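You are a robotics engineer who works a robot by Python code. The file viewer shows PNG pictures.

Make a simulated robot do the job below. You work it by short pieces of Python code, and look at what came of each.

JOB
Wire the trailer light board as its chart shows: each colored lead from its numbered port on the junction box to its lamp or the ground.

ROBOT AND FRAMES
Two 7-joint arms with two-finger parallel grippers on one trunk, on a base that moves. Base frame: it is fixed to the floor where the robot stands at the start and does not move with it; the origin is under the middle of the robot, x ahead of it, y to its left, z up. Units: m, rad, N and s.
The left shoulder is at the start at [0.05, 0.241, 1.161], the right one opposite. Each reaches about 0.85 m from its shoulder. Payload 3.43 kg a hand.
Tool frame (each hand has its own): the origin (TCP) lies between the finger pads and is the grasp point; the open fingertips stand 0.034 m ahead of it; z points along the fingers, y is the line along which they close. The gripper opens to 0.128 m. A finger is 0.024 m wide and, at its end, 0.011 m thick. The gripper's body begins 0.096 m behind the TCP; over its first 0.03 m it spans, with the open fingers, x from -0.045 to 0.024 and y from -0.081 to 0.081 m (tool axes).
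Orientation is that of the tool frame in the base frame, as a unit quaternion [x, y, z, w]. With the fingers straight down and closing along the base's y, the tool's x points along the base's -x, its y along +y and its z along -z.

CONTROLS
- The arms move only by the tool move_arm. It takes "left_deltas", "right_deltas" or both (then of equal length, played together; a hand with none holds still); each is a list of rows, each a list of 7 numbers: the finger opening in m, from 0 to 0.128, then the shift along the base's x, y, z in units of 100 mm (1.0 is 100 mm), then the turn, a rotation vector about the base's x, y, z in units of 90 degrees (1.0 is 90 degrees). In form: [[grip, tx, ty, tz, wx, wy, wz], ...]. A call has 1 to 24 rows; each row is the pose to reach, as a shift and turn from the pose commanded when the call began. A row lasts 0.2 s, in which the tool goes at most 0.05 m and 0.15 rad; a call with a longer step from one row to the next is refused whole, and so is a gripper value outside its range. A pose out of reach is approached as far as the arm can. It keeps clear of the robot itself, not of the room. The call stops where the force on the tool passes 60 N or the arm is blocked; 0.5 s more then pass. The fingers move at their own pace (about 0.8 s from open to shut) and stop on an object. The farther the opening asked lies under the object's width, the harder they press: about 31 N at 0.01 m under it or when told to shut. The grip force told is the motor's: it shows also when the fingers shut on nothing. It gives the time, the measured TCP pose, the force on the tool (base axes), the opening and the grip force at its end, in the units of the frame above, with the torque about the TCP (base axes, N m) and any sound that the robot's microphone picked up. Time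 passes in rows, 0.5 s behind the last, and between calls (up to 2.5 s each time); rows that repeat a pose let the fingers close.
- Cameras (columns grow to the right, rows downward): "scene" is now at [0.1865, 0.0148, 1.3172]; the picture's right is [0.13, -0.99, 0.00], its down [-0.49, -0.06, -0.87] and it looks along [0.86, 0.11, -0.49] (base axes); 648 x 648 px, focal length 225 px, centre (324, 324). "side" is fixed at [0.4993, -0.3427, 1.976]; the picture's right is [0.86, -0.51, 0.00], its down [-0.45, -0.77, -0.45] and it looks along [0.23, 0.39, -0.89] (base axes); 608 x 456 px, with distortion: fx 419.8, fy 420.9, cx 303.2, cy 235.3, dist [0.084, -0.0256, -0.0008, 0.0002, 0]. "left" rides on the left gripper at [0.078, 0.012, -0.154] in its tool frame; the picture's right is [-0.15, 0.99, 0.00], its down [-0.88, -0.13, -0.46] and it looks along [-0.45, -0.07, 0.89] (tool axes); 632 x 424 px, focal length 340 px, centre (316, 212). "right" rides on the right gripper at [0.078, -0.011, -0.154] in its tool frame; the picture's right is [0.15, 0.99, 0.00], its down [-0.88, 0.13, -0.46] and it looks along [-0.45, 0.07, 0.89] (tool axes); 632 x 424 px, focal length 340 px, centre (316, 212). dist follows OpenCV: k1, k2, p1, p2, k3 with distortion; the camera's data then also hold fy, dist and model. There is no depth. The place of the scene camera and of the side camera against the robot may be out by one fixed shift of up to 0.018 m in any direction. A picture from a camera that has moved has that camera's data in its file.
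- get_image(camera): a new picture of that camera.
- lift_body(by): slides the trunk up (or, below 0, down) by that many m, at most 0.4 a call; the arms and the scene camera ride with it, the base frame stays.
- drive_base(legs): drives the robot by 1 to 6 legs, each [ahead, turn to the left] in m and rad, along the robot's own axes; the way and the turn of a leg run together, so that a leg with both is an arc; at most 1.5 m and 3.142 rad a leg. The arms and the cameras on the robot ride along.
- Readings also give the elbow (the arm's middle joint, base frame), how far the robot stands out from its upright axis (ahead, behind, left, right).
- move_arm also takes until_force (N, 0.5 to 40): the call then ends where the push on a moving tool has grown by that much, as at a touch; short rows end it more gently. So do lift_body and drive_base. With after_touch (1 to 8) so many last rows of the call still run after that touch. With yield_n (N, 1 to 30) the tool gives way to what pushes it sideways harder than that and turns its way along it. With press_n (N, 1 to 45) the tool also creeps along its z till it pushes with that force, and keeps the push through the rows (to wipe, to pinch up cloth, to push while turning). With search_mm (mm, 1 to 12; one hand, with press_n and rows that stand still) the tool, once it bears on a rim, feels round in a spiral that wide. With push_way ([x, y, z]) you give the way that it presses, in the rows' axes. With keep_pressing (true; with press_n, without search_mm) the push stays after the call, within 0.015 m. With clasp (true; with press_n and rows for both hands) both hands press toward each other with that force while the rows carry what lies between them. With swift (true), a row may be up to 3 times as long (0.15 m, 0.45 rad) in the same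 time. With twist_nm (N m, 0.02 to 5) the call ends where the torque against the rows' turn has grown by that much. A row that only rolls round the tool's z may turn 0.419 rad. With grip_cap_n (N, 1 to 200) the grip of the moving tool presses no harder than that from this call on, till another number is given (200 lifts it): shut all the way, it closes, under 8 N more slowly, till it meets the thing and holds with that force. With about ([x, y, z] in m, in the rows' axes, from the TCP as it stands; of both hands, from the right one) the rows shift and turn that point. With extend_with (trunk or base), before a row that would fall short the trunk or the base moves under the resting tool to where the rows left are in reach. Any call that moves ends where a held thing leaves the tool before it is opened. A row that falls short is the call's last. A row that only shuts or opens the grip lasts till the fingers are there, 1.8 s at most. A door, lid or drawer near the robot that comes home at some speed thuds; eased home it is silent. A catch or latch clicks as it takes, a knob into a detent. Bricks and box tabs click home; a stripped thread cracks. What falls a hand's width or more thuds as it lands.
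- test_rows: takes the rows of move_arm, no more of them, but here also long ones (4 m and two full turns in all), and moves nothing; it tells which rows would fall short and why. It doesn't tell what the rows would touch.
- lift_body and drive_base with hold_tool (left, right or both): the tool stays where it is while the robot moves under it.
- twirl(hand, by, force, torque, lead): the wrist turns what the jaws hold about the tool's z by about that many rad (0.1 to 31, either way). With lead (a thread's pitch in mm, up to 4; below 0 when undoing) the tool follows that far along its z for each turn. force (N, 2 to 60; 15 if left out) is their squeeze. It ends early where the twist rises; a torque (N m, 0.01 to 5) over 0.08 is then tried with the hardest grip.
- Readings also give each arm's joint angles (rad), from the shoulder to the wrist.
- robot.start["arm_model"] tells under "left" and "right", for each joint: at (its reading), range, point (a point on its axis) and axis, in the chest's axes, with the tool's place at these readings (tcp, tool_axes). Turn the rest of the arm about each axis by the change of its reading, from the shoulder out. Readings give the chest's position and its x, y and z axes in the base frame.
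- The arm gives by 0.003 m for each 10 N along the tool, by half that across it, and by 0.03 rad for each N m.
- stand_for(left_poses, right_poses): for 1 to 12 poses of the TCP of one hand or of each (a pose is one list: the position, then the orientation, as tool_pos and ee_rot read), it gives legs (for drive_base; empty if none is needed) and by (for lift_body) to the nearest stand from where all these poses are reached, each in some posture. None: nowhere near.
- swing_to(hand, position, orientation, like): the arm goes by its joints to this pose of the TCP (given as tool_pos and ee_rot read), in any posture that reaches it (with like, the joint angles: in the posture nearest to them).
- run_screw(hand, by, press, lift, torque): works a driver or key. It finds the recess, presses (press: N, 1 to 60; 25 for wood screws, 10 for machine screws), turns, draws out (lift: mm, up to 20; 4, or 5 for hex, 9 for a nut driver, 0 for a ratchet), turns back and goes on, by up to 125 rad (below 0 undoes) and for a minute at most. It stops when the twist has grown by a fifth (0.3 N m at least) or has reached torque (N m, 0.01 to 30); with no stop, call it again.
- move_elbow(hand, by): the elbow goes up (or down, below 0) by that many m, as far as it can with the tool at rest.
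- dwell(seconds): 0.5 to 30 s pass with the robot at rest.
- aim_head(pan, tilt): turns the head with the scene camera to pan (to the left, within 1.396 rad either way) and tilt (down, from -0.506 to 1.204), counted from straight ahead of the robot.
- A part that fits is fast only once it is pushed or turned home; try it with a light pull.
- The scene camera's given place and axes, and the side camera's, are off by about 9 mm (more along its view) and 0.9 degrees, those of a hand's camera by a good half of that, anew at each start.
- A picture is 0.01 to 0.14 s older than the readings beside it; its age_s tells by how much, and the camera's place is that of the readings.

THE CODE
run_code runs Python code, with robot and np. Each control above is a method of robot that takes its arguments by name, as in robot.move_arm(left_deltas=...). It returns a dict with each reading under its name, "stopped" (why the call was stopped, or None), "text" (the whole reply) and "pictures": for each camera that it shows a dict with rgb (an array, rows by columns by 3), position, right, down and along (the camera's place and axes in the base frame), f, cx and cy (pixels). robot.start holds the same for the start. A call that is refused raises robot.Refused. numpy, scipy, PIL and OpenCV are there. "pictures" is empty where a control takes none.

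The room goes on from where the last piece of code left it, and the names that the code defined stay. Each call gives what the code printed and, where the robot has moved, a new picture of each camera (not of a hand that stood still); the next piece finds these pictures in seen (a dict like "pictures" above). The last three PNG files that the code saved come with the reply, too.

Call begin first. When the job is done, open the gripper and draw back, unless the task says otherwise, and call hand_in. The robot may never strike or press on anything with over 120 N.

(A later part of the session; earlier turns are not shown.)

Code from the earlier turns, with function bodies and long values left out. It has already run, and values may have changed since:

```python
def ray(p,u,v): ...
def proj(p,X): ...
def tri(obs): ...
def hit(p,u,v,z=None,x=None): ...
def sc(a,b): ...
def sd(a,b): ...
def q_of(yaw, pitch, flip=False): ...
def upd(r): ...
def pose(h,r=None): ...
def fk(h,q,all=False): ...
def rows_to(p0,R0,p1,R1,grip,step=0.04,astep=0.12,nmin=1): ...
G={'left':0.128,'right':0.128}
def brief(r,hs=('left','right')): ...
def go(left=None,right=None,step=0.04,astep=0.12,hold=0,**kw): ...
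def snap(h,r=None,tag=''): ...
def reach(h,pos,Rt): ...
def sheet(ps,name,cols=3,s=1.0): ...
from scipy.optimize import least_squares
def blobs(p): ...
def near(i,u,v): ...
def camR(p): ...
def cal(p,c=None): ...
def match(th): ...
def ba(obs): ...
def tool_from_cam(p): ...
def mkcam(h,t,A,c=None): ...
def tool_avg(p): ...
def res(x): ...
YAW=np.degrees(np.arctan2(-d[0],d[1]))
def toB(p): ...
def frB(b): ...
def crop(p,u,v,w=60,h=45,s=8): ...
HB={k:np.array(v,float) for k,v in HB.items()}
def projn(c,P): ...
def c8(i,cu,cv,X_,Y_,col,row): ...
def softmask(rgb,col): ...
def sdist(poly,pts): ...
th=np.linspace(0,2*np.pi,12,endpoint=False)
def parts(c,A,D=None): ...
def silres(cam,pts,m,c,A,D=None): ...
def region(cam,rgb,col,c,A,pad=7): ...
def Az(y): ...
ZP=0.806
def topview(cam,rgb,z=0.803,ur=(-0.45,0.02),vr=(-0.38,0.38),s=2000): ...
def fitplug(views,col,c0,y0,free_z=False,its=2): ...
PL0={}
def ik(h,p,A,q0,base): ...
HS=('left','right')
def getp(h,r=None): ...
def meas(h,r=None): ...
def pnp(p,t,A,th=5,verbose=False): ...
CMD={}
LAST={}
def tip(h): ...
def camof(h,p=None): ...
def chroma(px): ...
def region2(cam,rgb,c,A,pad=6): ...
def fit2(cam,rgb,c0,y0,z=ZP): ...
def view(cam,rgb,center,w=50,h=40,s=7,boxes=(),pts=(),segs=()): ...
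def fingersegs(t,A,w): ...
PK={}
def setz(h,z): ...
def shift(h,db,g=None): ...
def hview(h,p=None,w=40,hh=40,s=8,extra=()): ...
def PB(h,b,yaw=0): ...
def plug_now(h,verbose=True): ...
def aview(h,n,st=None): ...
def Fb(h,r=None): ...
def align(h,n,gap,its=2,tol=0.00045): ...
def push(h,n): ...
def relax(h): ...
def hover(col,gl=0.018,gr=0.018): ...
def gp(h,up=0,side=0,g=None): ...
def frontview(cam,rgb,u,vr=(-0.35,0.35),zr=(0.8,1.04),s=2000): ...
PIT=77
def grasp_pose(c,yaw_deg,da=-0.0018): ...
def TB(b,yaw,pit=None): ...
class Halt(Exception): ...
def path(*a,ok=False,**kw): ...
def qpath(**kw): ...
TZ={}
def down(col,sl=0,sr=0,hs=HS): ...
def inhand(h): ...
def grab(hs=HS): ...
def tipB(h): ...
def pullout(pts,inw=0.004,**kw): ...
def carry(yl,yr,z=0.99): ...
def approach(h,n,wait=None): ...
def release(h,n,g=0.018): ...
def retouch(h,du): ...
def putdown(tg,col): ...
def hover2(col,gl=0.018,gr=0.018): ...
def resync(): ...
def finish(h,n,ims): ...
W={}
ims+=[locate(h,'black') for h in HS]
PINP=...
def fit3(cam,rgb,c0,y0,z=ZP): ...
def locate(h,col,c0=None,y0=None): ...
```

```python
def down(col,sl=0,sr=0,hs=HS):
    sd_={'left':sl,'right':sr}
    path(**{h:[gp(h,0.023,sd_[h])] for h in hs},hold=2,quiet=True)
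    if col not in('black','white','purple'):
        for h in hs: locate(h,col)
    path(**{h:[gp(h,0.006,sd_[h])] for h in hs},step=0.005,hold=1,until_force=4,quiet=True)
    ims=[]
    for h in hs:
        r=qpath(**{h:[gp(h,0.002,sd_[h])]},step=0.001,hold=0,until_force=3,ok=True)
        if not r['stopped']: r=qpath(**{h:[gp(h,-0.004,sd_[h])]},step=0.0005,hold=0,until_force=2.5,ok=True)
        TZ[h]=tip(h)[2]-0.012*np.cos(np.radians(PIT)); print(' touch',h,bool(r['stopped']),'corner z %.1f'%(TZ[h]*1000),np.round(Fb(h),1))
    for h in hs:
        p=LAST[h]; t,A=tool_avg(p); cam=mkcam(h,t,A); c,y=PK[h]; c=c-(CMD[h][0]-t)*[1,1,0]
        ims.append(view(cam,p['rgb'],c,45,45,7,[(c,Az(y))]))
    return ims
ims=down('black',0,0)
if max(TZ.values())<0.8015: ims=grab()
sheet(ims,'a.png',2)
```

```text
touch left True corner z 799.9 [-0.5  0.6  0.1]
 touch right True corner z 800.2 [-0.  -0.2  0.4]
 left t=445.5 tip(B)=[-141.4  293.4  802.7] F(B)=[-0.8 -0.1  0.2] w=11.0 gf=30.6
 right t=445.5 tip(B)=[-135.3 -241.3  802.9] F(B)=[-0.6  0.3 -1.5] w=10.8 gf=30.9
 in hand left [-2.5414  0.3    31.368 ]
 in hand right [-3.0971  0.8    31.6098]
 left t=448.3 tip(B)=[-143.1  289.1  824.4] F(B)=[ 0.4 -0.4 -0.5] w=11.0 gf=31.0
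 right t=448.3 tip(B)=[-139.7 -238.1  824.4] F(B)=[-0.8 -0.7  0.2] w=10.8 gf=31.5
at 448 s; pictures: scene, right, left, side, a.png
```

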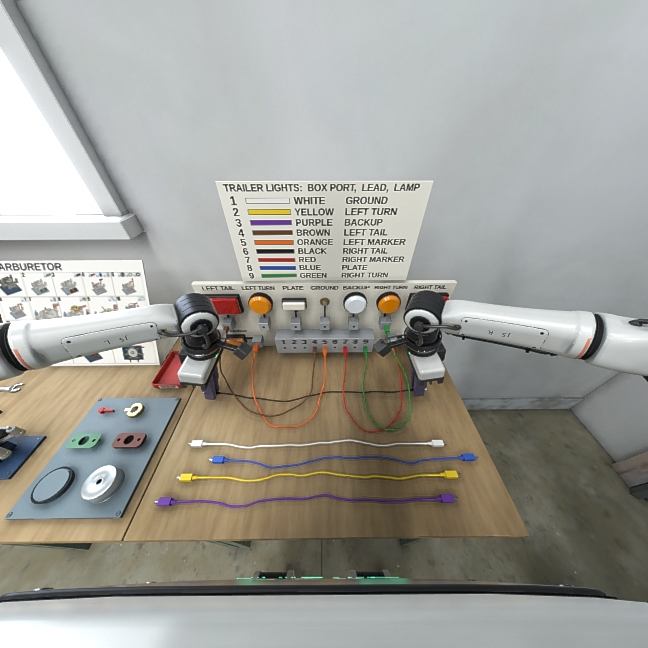

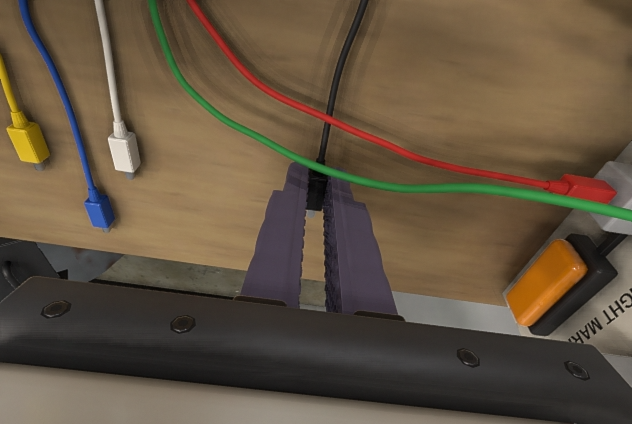

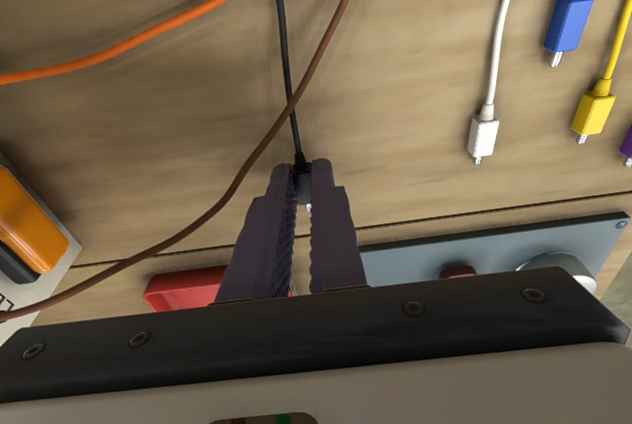

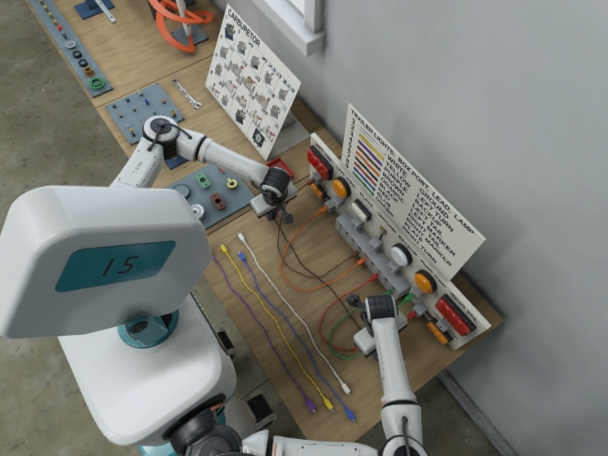

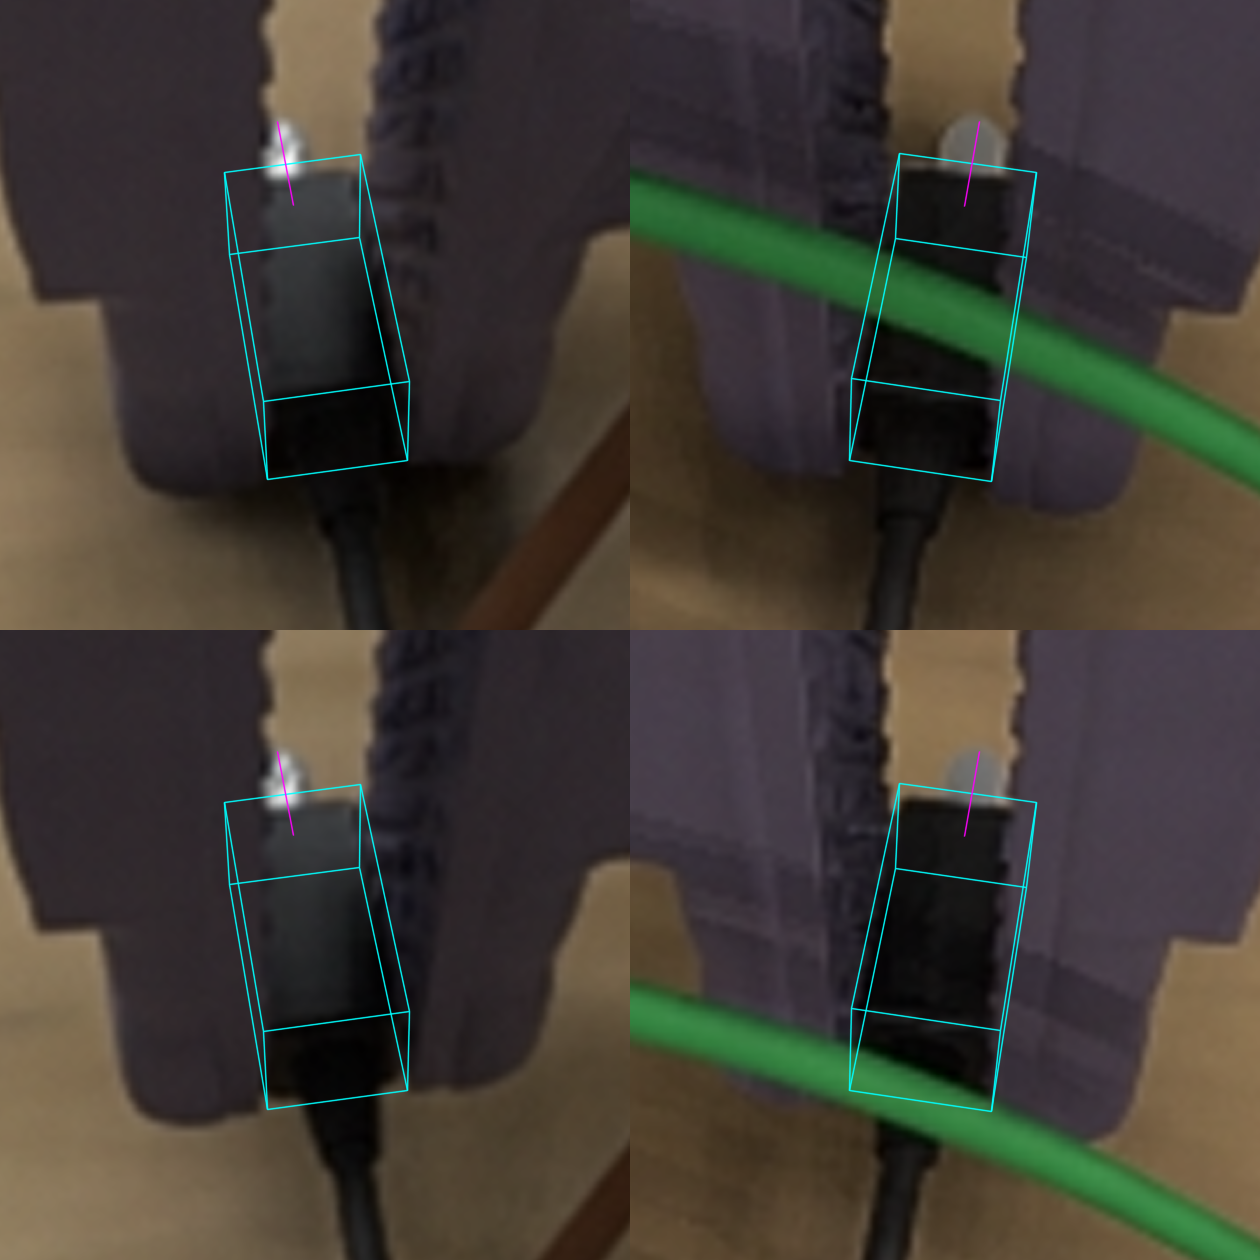

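```python
path(left=[shift('left',[-0.025,-0.006,0.006])],right=[shift('right',[-0.025,-0.007,0.006])],step=0.006,hold=0,quiet=True,until_force=6)
r=pullout([(-0.21,0.855),(-0.245,0.885),(-0.295,0.90)],-0.0002)
```

```text
left t=456.6 tip(B)=[-294.9  284.1  899.1] F(B)=[ 0.2 -0.1 -1.3] w=11.0 gf=30.8
 right t=456.6 tip(B)=[-293.7 -244.8  899.6] F(B)=[-0.9 -0.  -0.9] w=10.8 gf=31.2
at 457 s; pictures: scene, right, left, side
```

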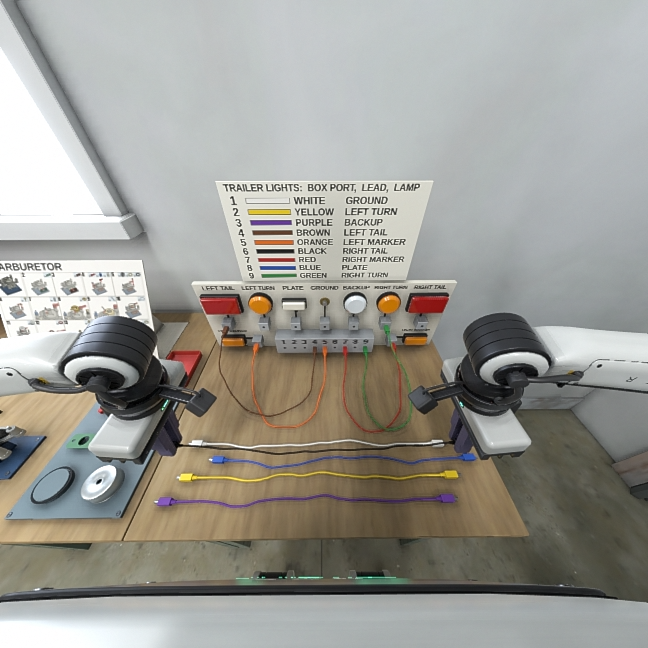

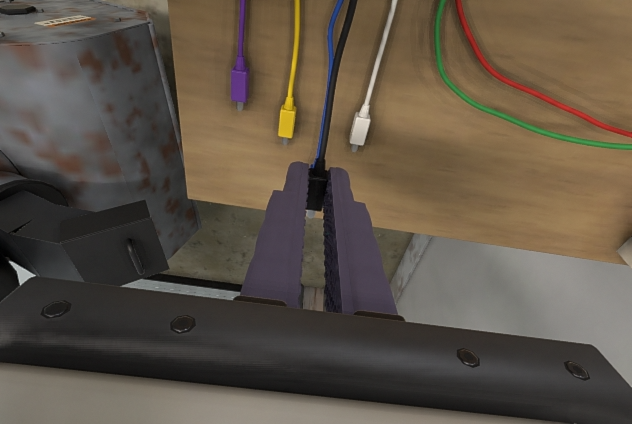

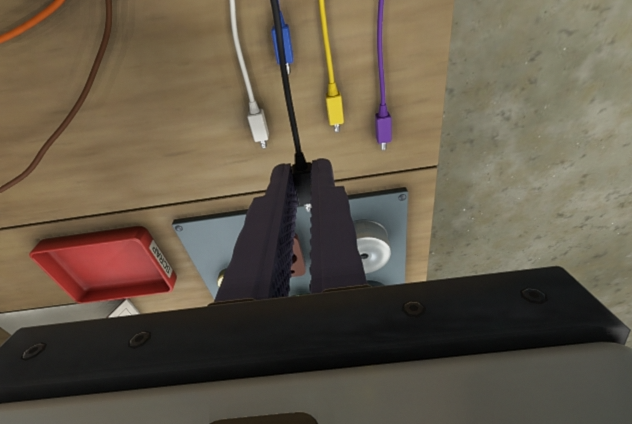

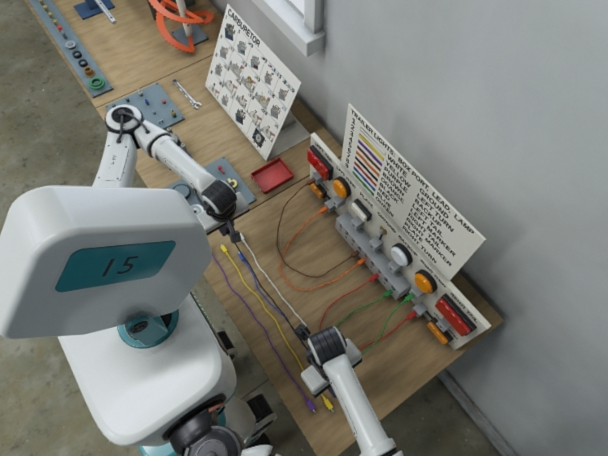

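```python
carry(-0.015,-0.275,1.0)
print(reach('left',*PB('left',HB['6']+[0.008,0,0])))
sheet(approach('left','6',[-0.045,-0.275,0.945]),'a.png',2)
```

```text
left t=460.8 tip(B)=[-125.1  -14.8  997.6] F(B)=[-0.9 -0.5  0. ] w=11.0 gf=30.8
 right t=460.8 tip(B)=[-125.2 -275.9  996.9] F(B)=[-0.4  1.1 -0.1] w=10.8 gf=31.1
every row is in reach
 left t=464.3 tip(B)=[-34.7 -29.8 835.3] F(B)=[ 0.2 -0.8  0.3] w=11.0 gf=31.0
  align 6 err mm [ 5.27 -0.   -0.07] axis [ 1.    -0.     0.004] 3
  align 6 err mm [-0.12  0.39  0.08] axis [1.    0.    0.003] 3
at 465 s; pictures: scene, right, left, side, a.png
```

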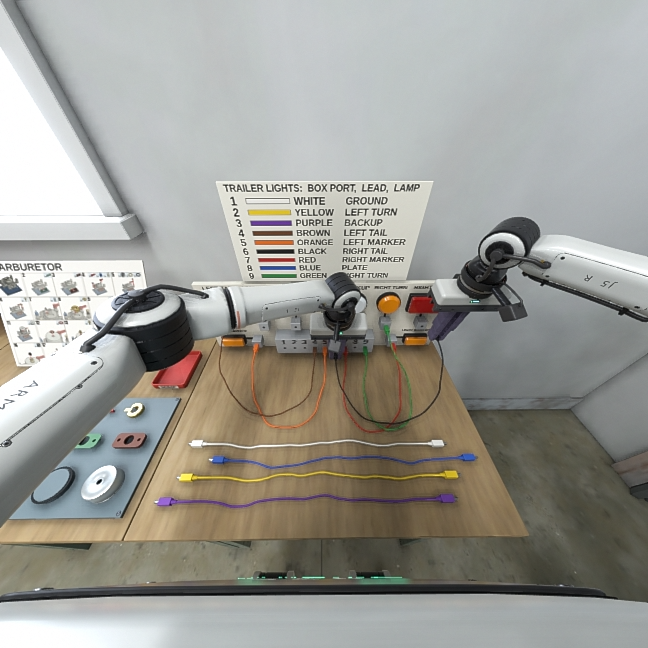

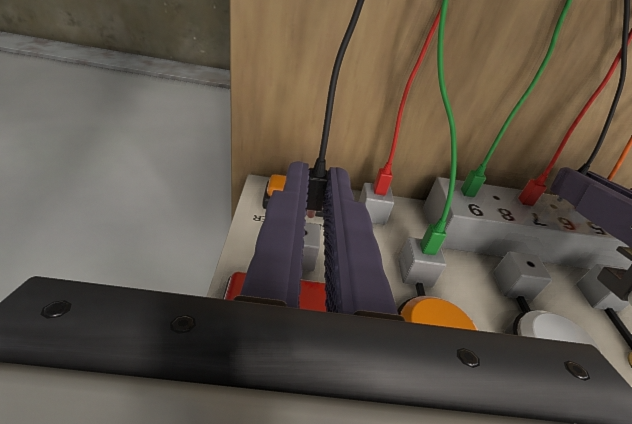

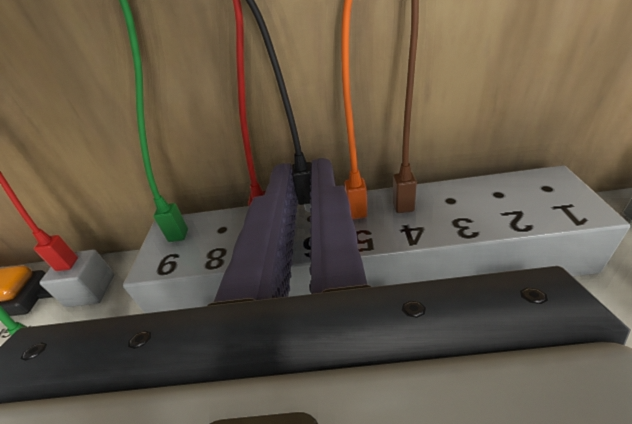

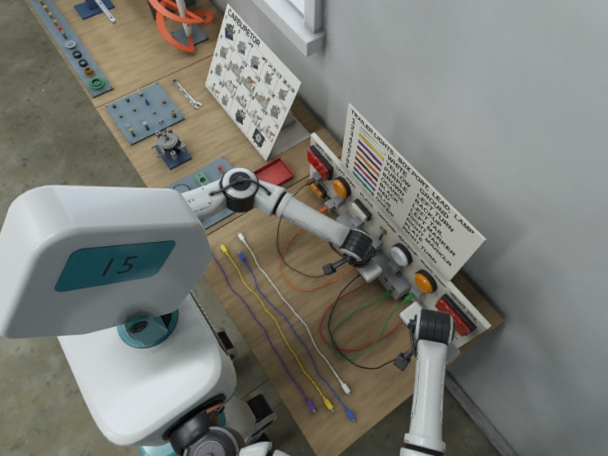

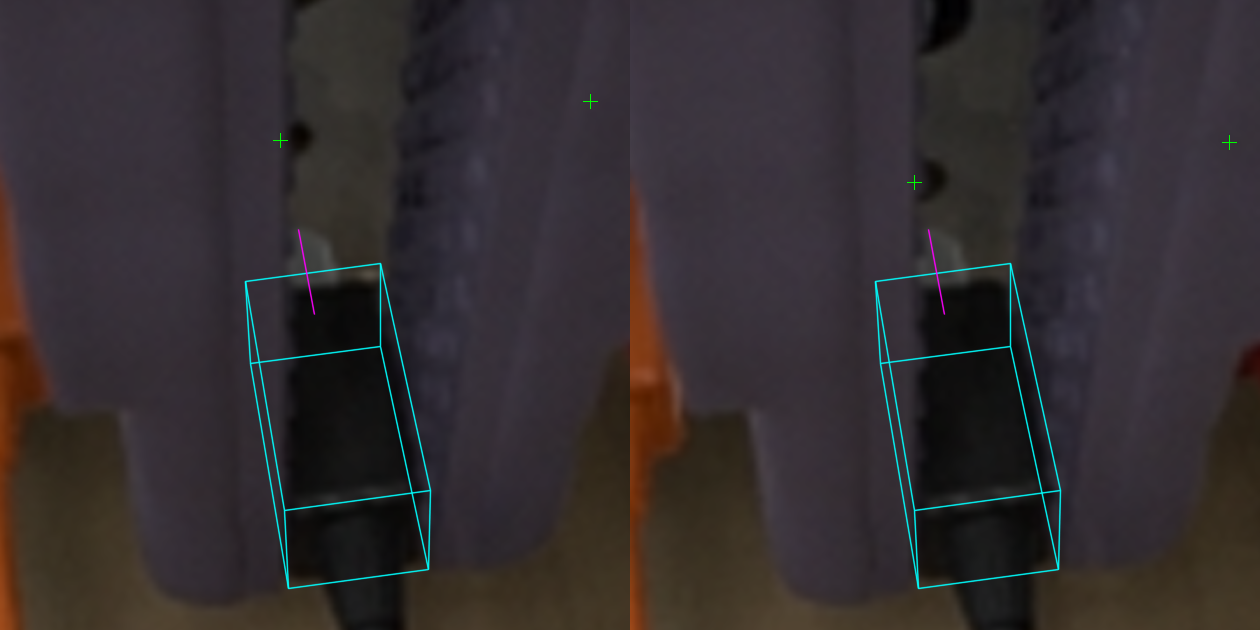

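```python
ims=[]; finish('left','6',ims)
path(left=[TB([-0.09,0.0,0.97],0),TB([-0.13,0.15,1.0],0)])
ims+=approach('right','RTAIL'); sheet(ims,'a.png',2)
```

```text
[">> ['heard: snap']"]
    ([-12.3, -0.3, -0.3], [-0.1, -0.5, -0.0])
    ([-10.6, -0.5, -0.1], [-0.0, -0.4, 0.0])
    ([-8.3, -0.3, -0.5], [0.2, -0.3, -0.2])
    ([-7.2, -0.4, -0.5], [-1.8, 0.0, 0.0])
    ([-5.8, -0.3, -0.4], [-3.7, 0.4, 0.1])
    ([-4.7, -0.3, -0.6], [-4.8, 1.3, 0.2])
    ([-3.9, -0.4, -0.4], [-7.8, 1.8, 0.4])
    ([-3.3, -0.4, -0.4], [-8.9, 2.2, 0.9])
    ([-0.0, -0.3, -0.5], [-7.9, 0.5, 0.2])
    ([1.1, -0.4, -0.6], [-9.2, 1.0, 0.5])
    ([1.1, -0.3, -0.5], [-13.4, 1.6, 1.4])
snap True
  pull test [-0.9 -0.7 -0.3] [ 3.6 -1.4 -1.1] moved [0. 0. 0.]
 left t=482.4 tip(B)=[-52.6 -30.  894.1] F(B)=[-1.2 -0.7 -0.1] w=17.8 gf=0.1
 left t=484.8 tip(B)=[-130.   149.1 1001.2] F(B)=[-1.2  0.3 -0.3] w=17.8 gf=0.1
 right t=486.8 tip(B)=[ -24.7 -275.4  908.8] F(B)=[ 1.2  0.1 -1.1] w=10.8 gf=31.1
  align RTAIL err mm [ 5.9   0.61 -0.76] axis [ 1.    -0.003 -0.   ] 3
  align RTAIL err mm [-0.38 -0.46  0.49] axis [ 1.    -0.005 -0.001] 2
  align RTAIL err mm [0.17 0.27 0.16] axis [ 1.    -0.005 -0.001] 2
at 488 s; pictures: scene, right, left, side, a.png
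```

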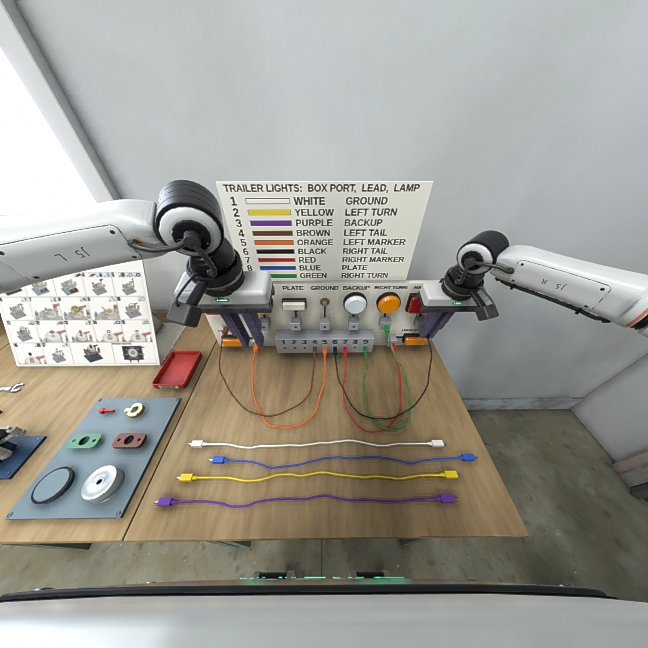

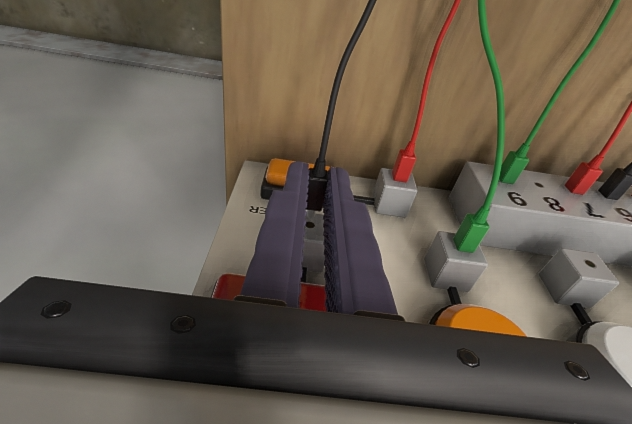

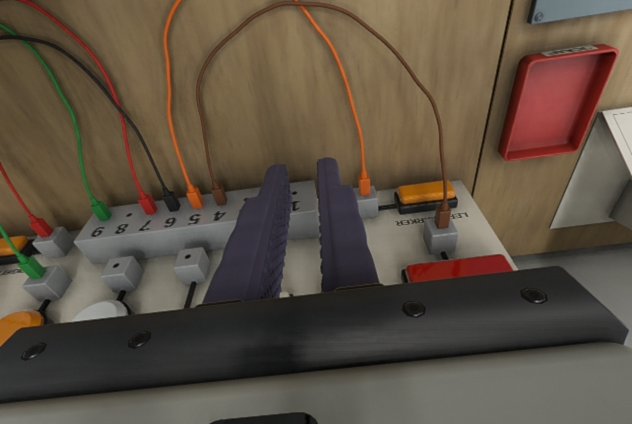

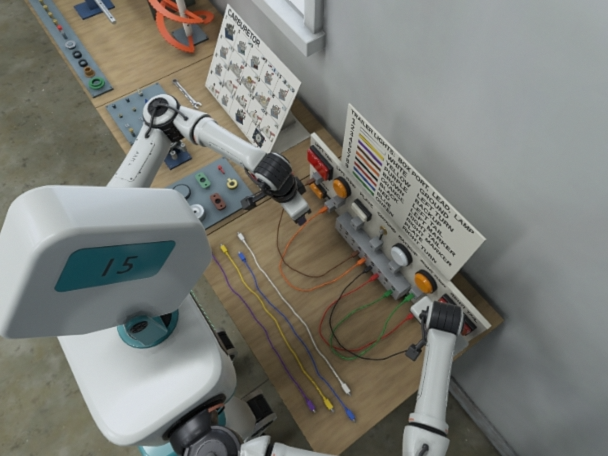

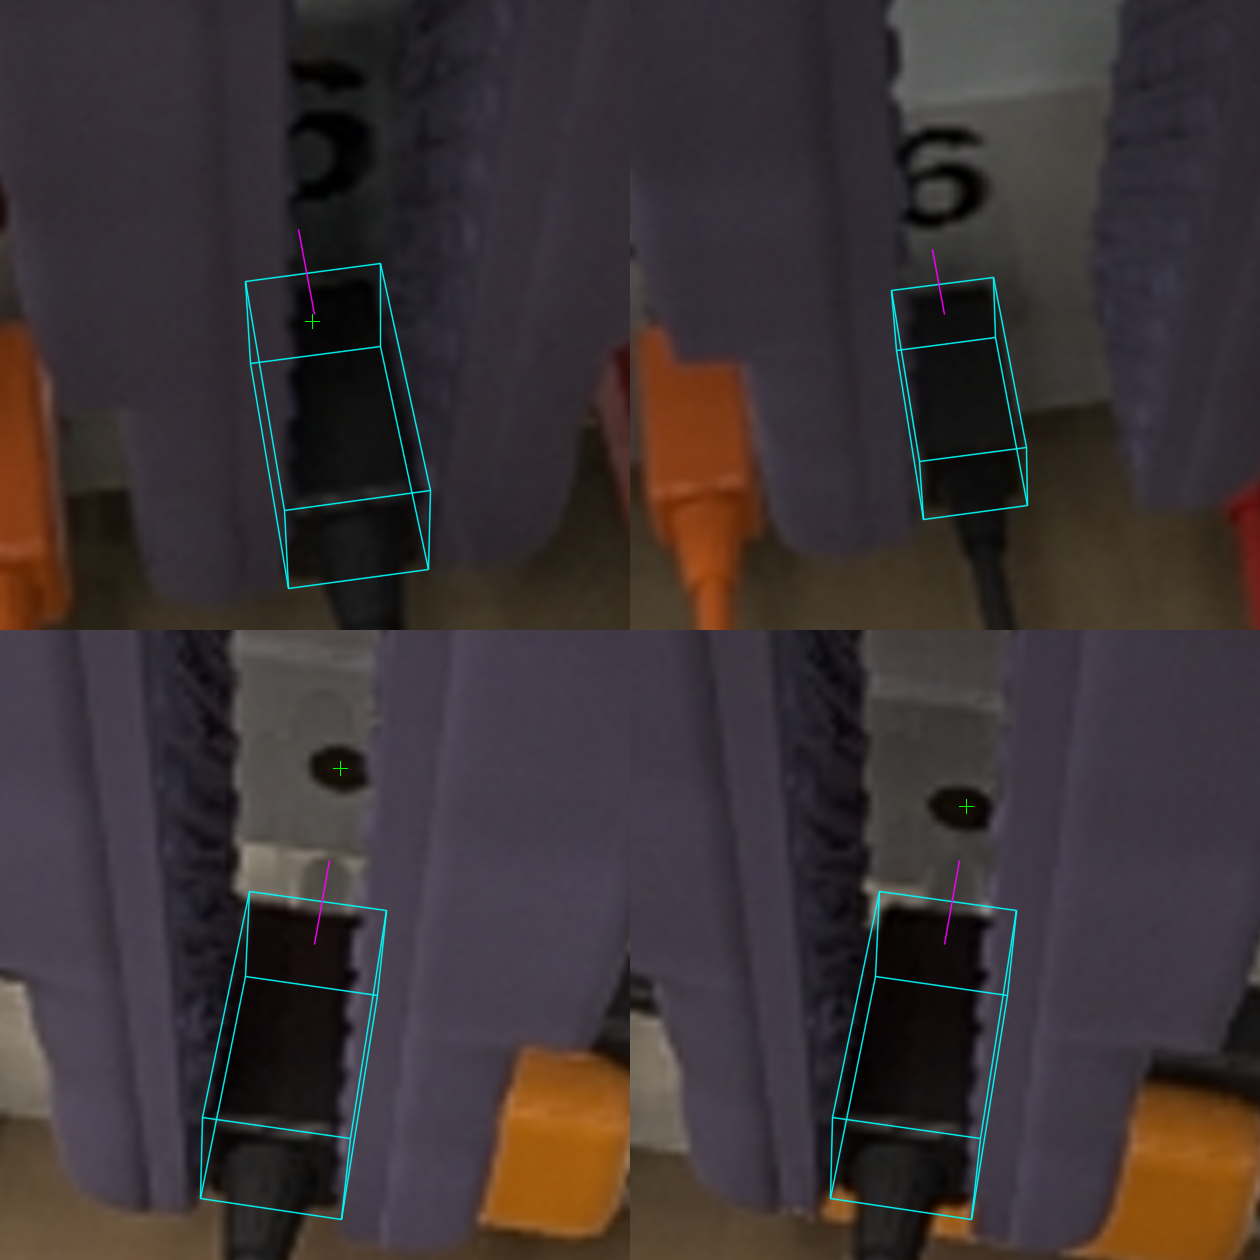

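```python
path(right=[shift('right',[0,0.0006,0])],hold=1,blend=0,quiet=True)
ims=[]; finish('right','RTAIL',ims)
PL0['white','L']=(frB([-0.2573,0.2903,ZP]),np.radians(YAW+89.6))
path(right=[TB([-0.12,-0.27,1.0],0)],left=[TB([-0.14,0.22,1.0],0)],hold=0,quiet=True)
ims+=hover('white'); sheet(ims,'a.png',2)
```

```text
[">> ['heard: snap']"]
    ([-12.5, -0.0, -0.4], [0.2, -0.4, -0.2])
    ([-10.4, 0.9, -0.9], [0.2, 0.2, -0.4])
    ([-8.8, 0.1, -0.5], [-0.3, -0.5, -1.0])
    ([-7.3, 0.1, -0.6], [-3.0, -0.2, -0.5])
    ([-5.9, 0.4, -0.7], [-4.2, -0.4, 0.1])
    ([-4.7, 0.7, -0.9], [-6.2, 0.2, 0.4])
    ([-4.1, 0.0, -0.4], [-8.3, -0.7, 1.0])
    ([-1.1, 0.3, -0.6], [-8.7, -0.9, 0.8])
    ([0.2, 0.0, -0.5], [-7.7, -0.4, 0.8])
    ([0.7, 0.1, -0.7], [-13.3, -1.1, 1.9])
snap True
  pull test [-0.7 -0.8 -0.6] [ 3.8  0.4 -1. ] moved [ 0.1 -0.2  0.1]
 right t=505.2 tip(B)=[ -42.8 -276.3  968.9] F(B)=[ 0.1 -0.7  0.3] w=17.9 gf=0.2
 left t=510.8 tip(B)=[-257.3  290.6  842.6] F(B)=[ 0.2 -0.3 -1. ] w=17.8 gf=0.0
 right t=510.8 tip(B)=[-261.2 -250.4  841.8] F(B)=[ 0.2 -0.4  0.1] w=17.9 gf=0.0
 fit left white [-257.4  289.   806. ] 89.3 0.121
 fit right white [-260.9 -250.4  806. ] -90.9 0.139
at 511 s; pictures: scene, right, left, side, a.png
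```

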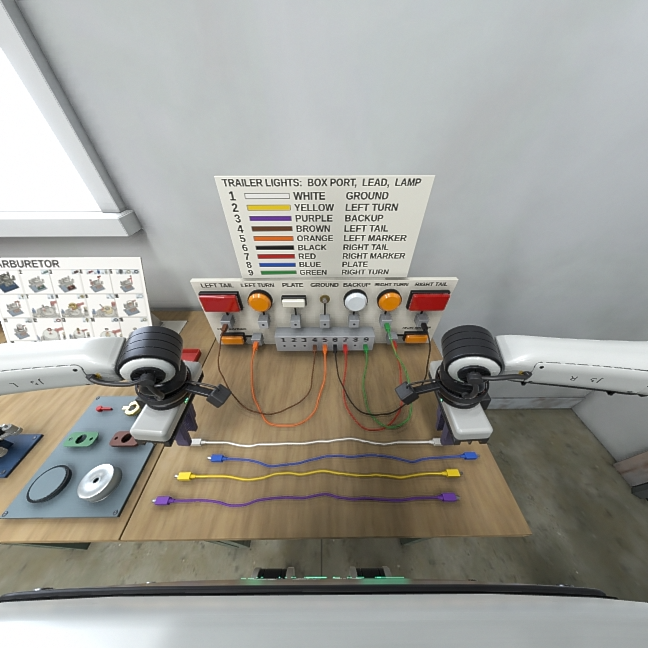

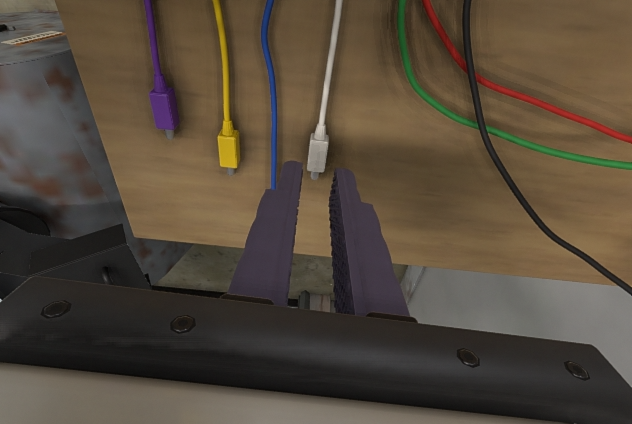

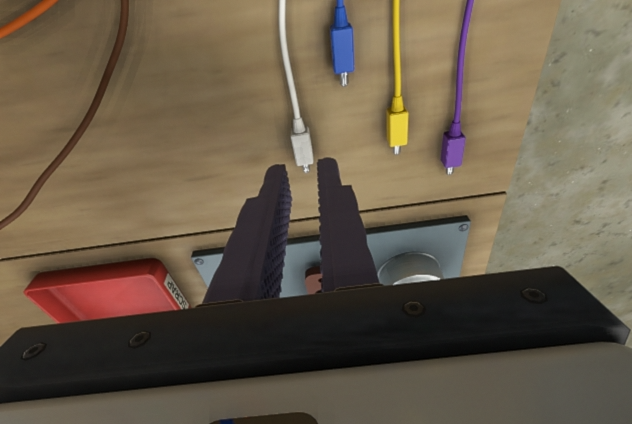

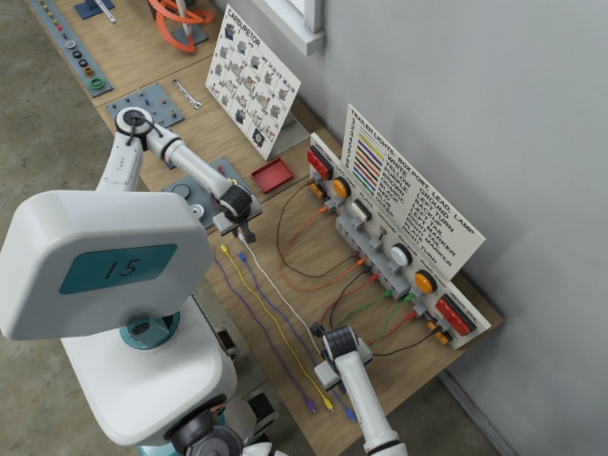

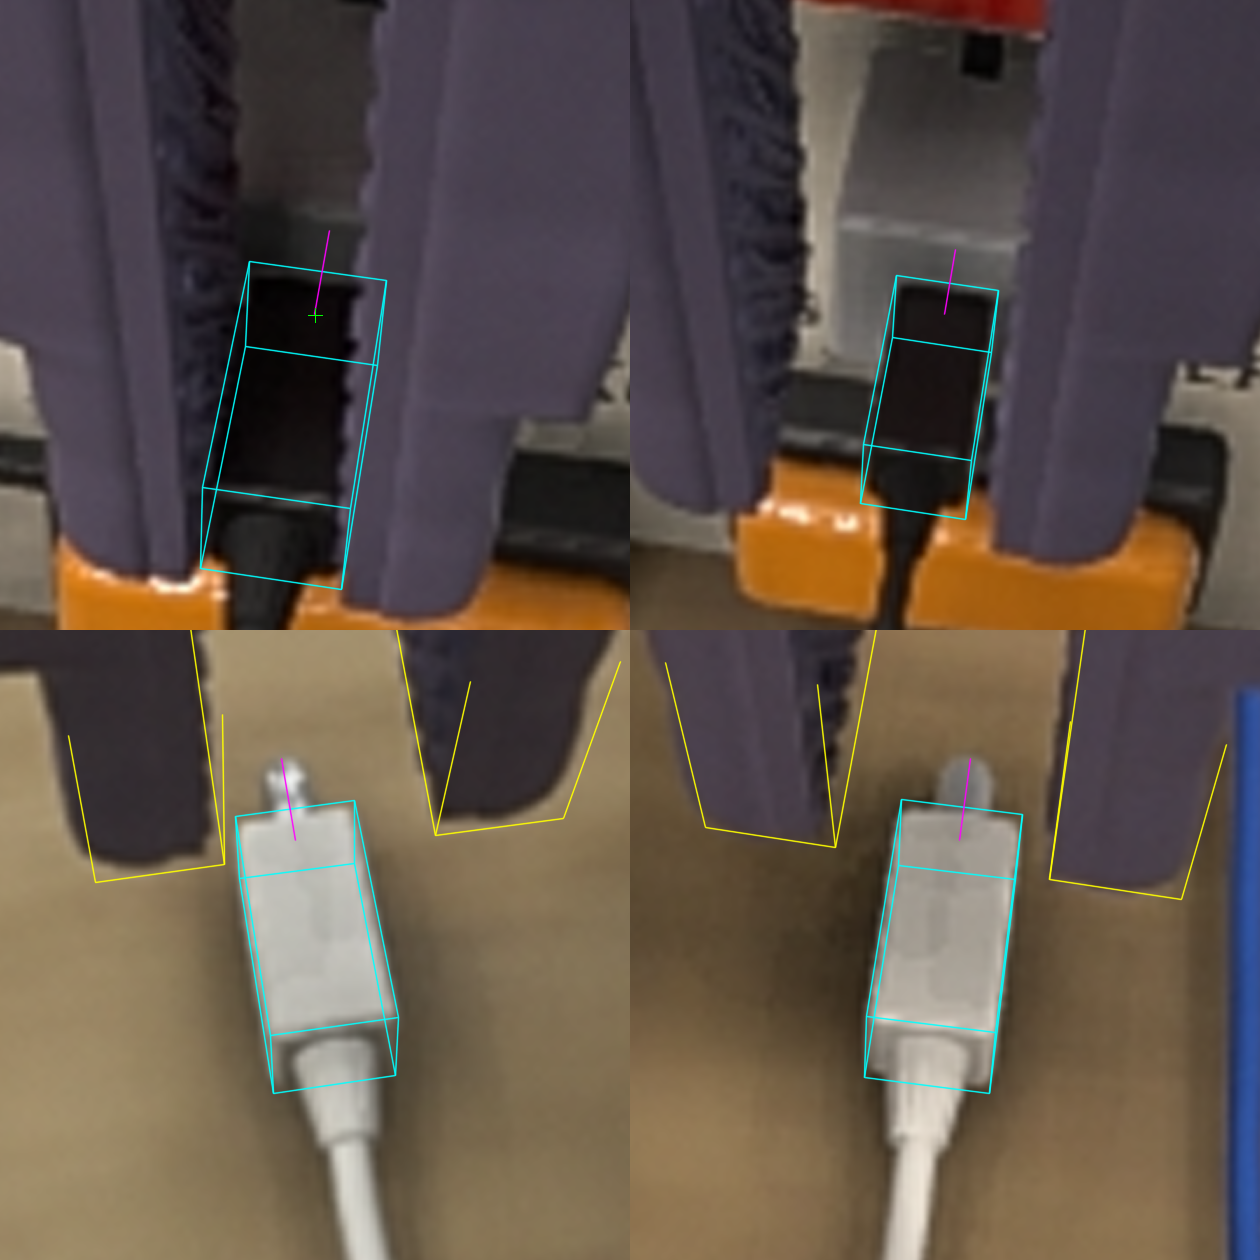

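```python
ims=down('white',0,0.0005)
if max(TZ.values())<0.8015: ims=grab()
sheet(ims,'a.png',2)
```

```text
touch left True corner z 800.3 [-1.2 -0.8  0.2]
 touch right True corner z 800.3 [-0.1  0.2  0.6]
 left t=520.7 tip(B)=[-255.6  286.2  803. ] F(B)=[-0.1 -0.4 -0.1] w=11.0 gf=30.5
 right t=520.7 tip(B)=[-260.5 -248.3  803. ] F(B)=[1.  0.2 0.2] w=10.9 gf=30.8
 in hand left [-3.2863  0.3    31.6938]
 in hand right [-2.4168  0.8    31.5123]
 left t=523.6 tip(B)=[-259.5  282.2  824.7] F(B)=[-0.6  0.3  0.1] w=11.0 gf=30.9
 right t=523.6 tip(B)=[-264.3 -244.7  824.7] F(B)=[-0.4  0.2 -0.3] w=10.9 gf=30.6
at 524 s; pictures: scene, right, left, side, a.png
```

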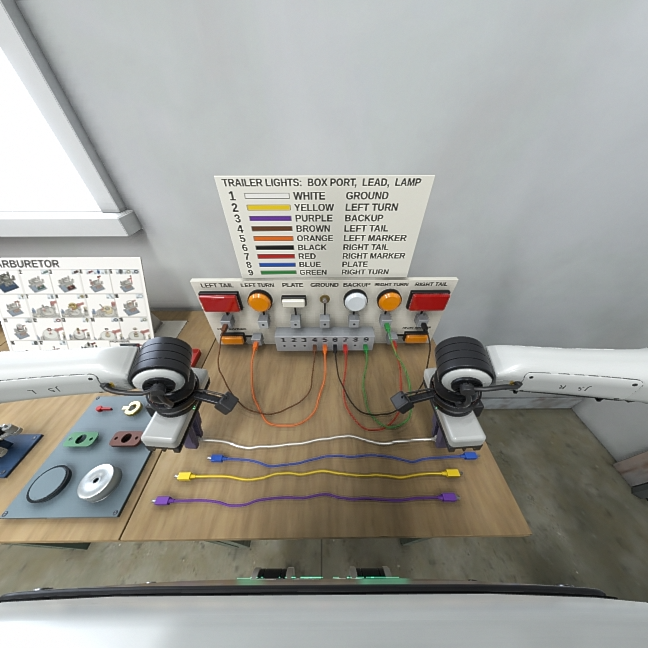

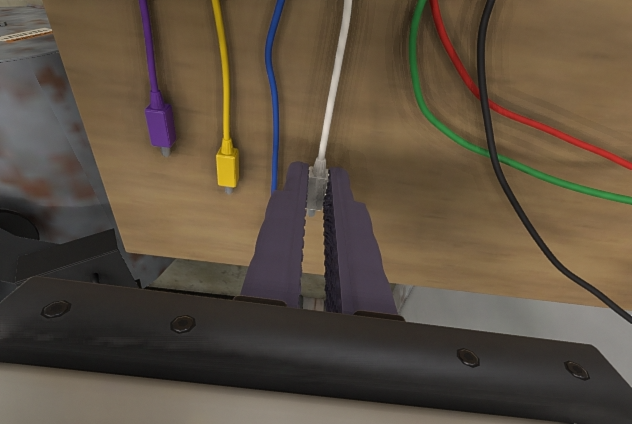

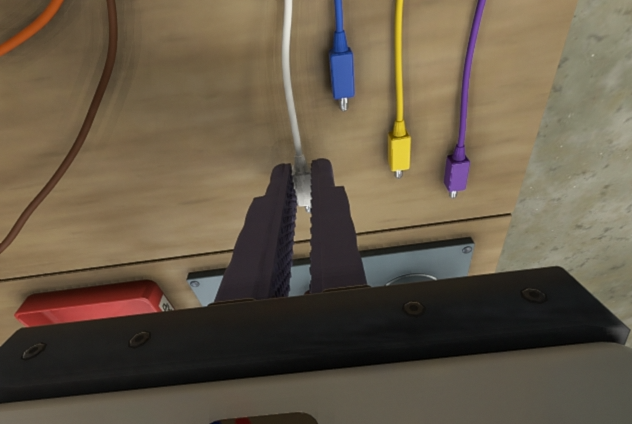

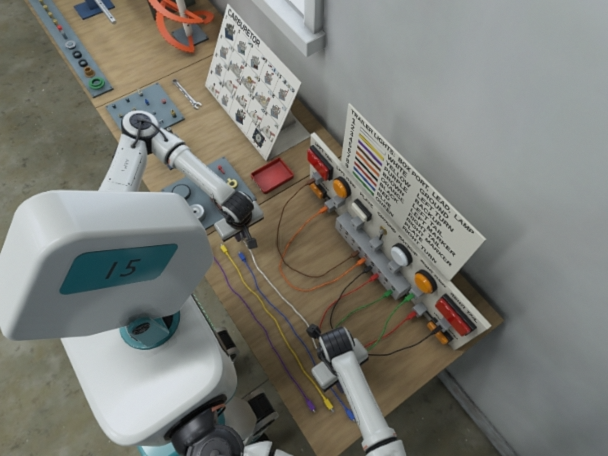

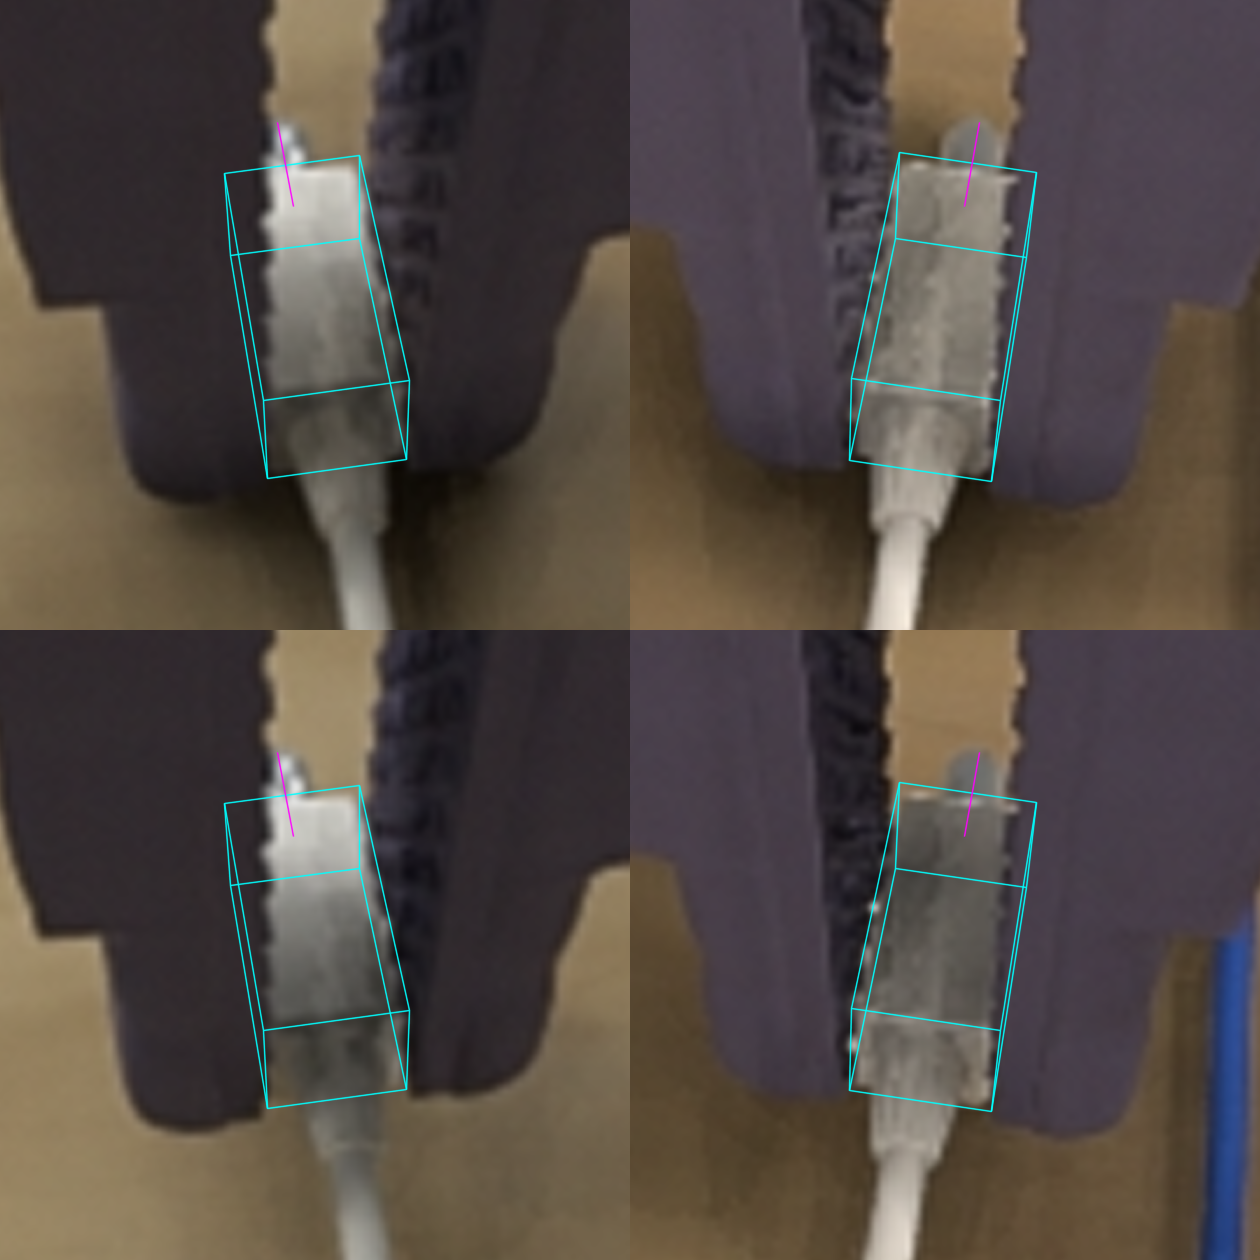

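```python
path(left=[shift('left',[0,-0.003,0.075])],right=[shift('right',[0,0.003,0.075])],step=0.015,hold=0,quiet=True)
carry(0.135,-0.11,1.0)
sheet(approach('left','1',[-0.05,-0.10,0.98]),'a.png',2)
```

```text
left t=529.4 tip(B)=[-124.6  135.   997. ] F(B)=[-0.4  0.3  0.6] w=11.0 gf=30.7
 right t=529.4 tip(B)=[-123.1 -110.7  997.2] F(B)=[ 0.2 -0.6  0.2] w=10.9 gf=31.1
 left t=532.7 tip(B)=[-37.3 119.3 834.8] F(B)=[-0.5 -0.3  0.3] w=11.0 gf=31.3
  align 1 err mm [ 6.5  -0.08  0.55] axis [ 1.     0.004 -0.002] 1
  align 1 err mm [ 0.04 -0.05  0.44] axis [ 1.     0.003 -0.001] 2
at 534 s; pictures: scene, right, left, side, a.png
```

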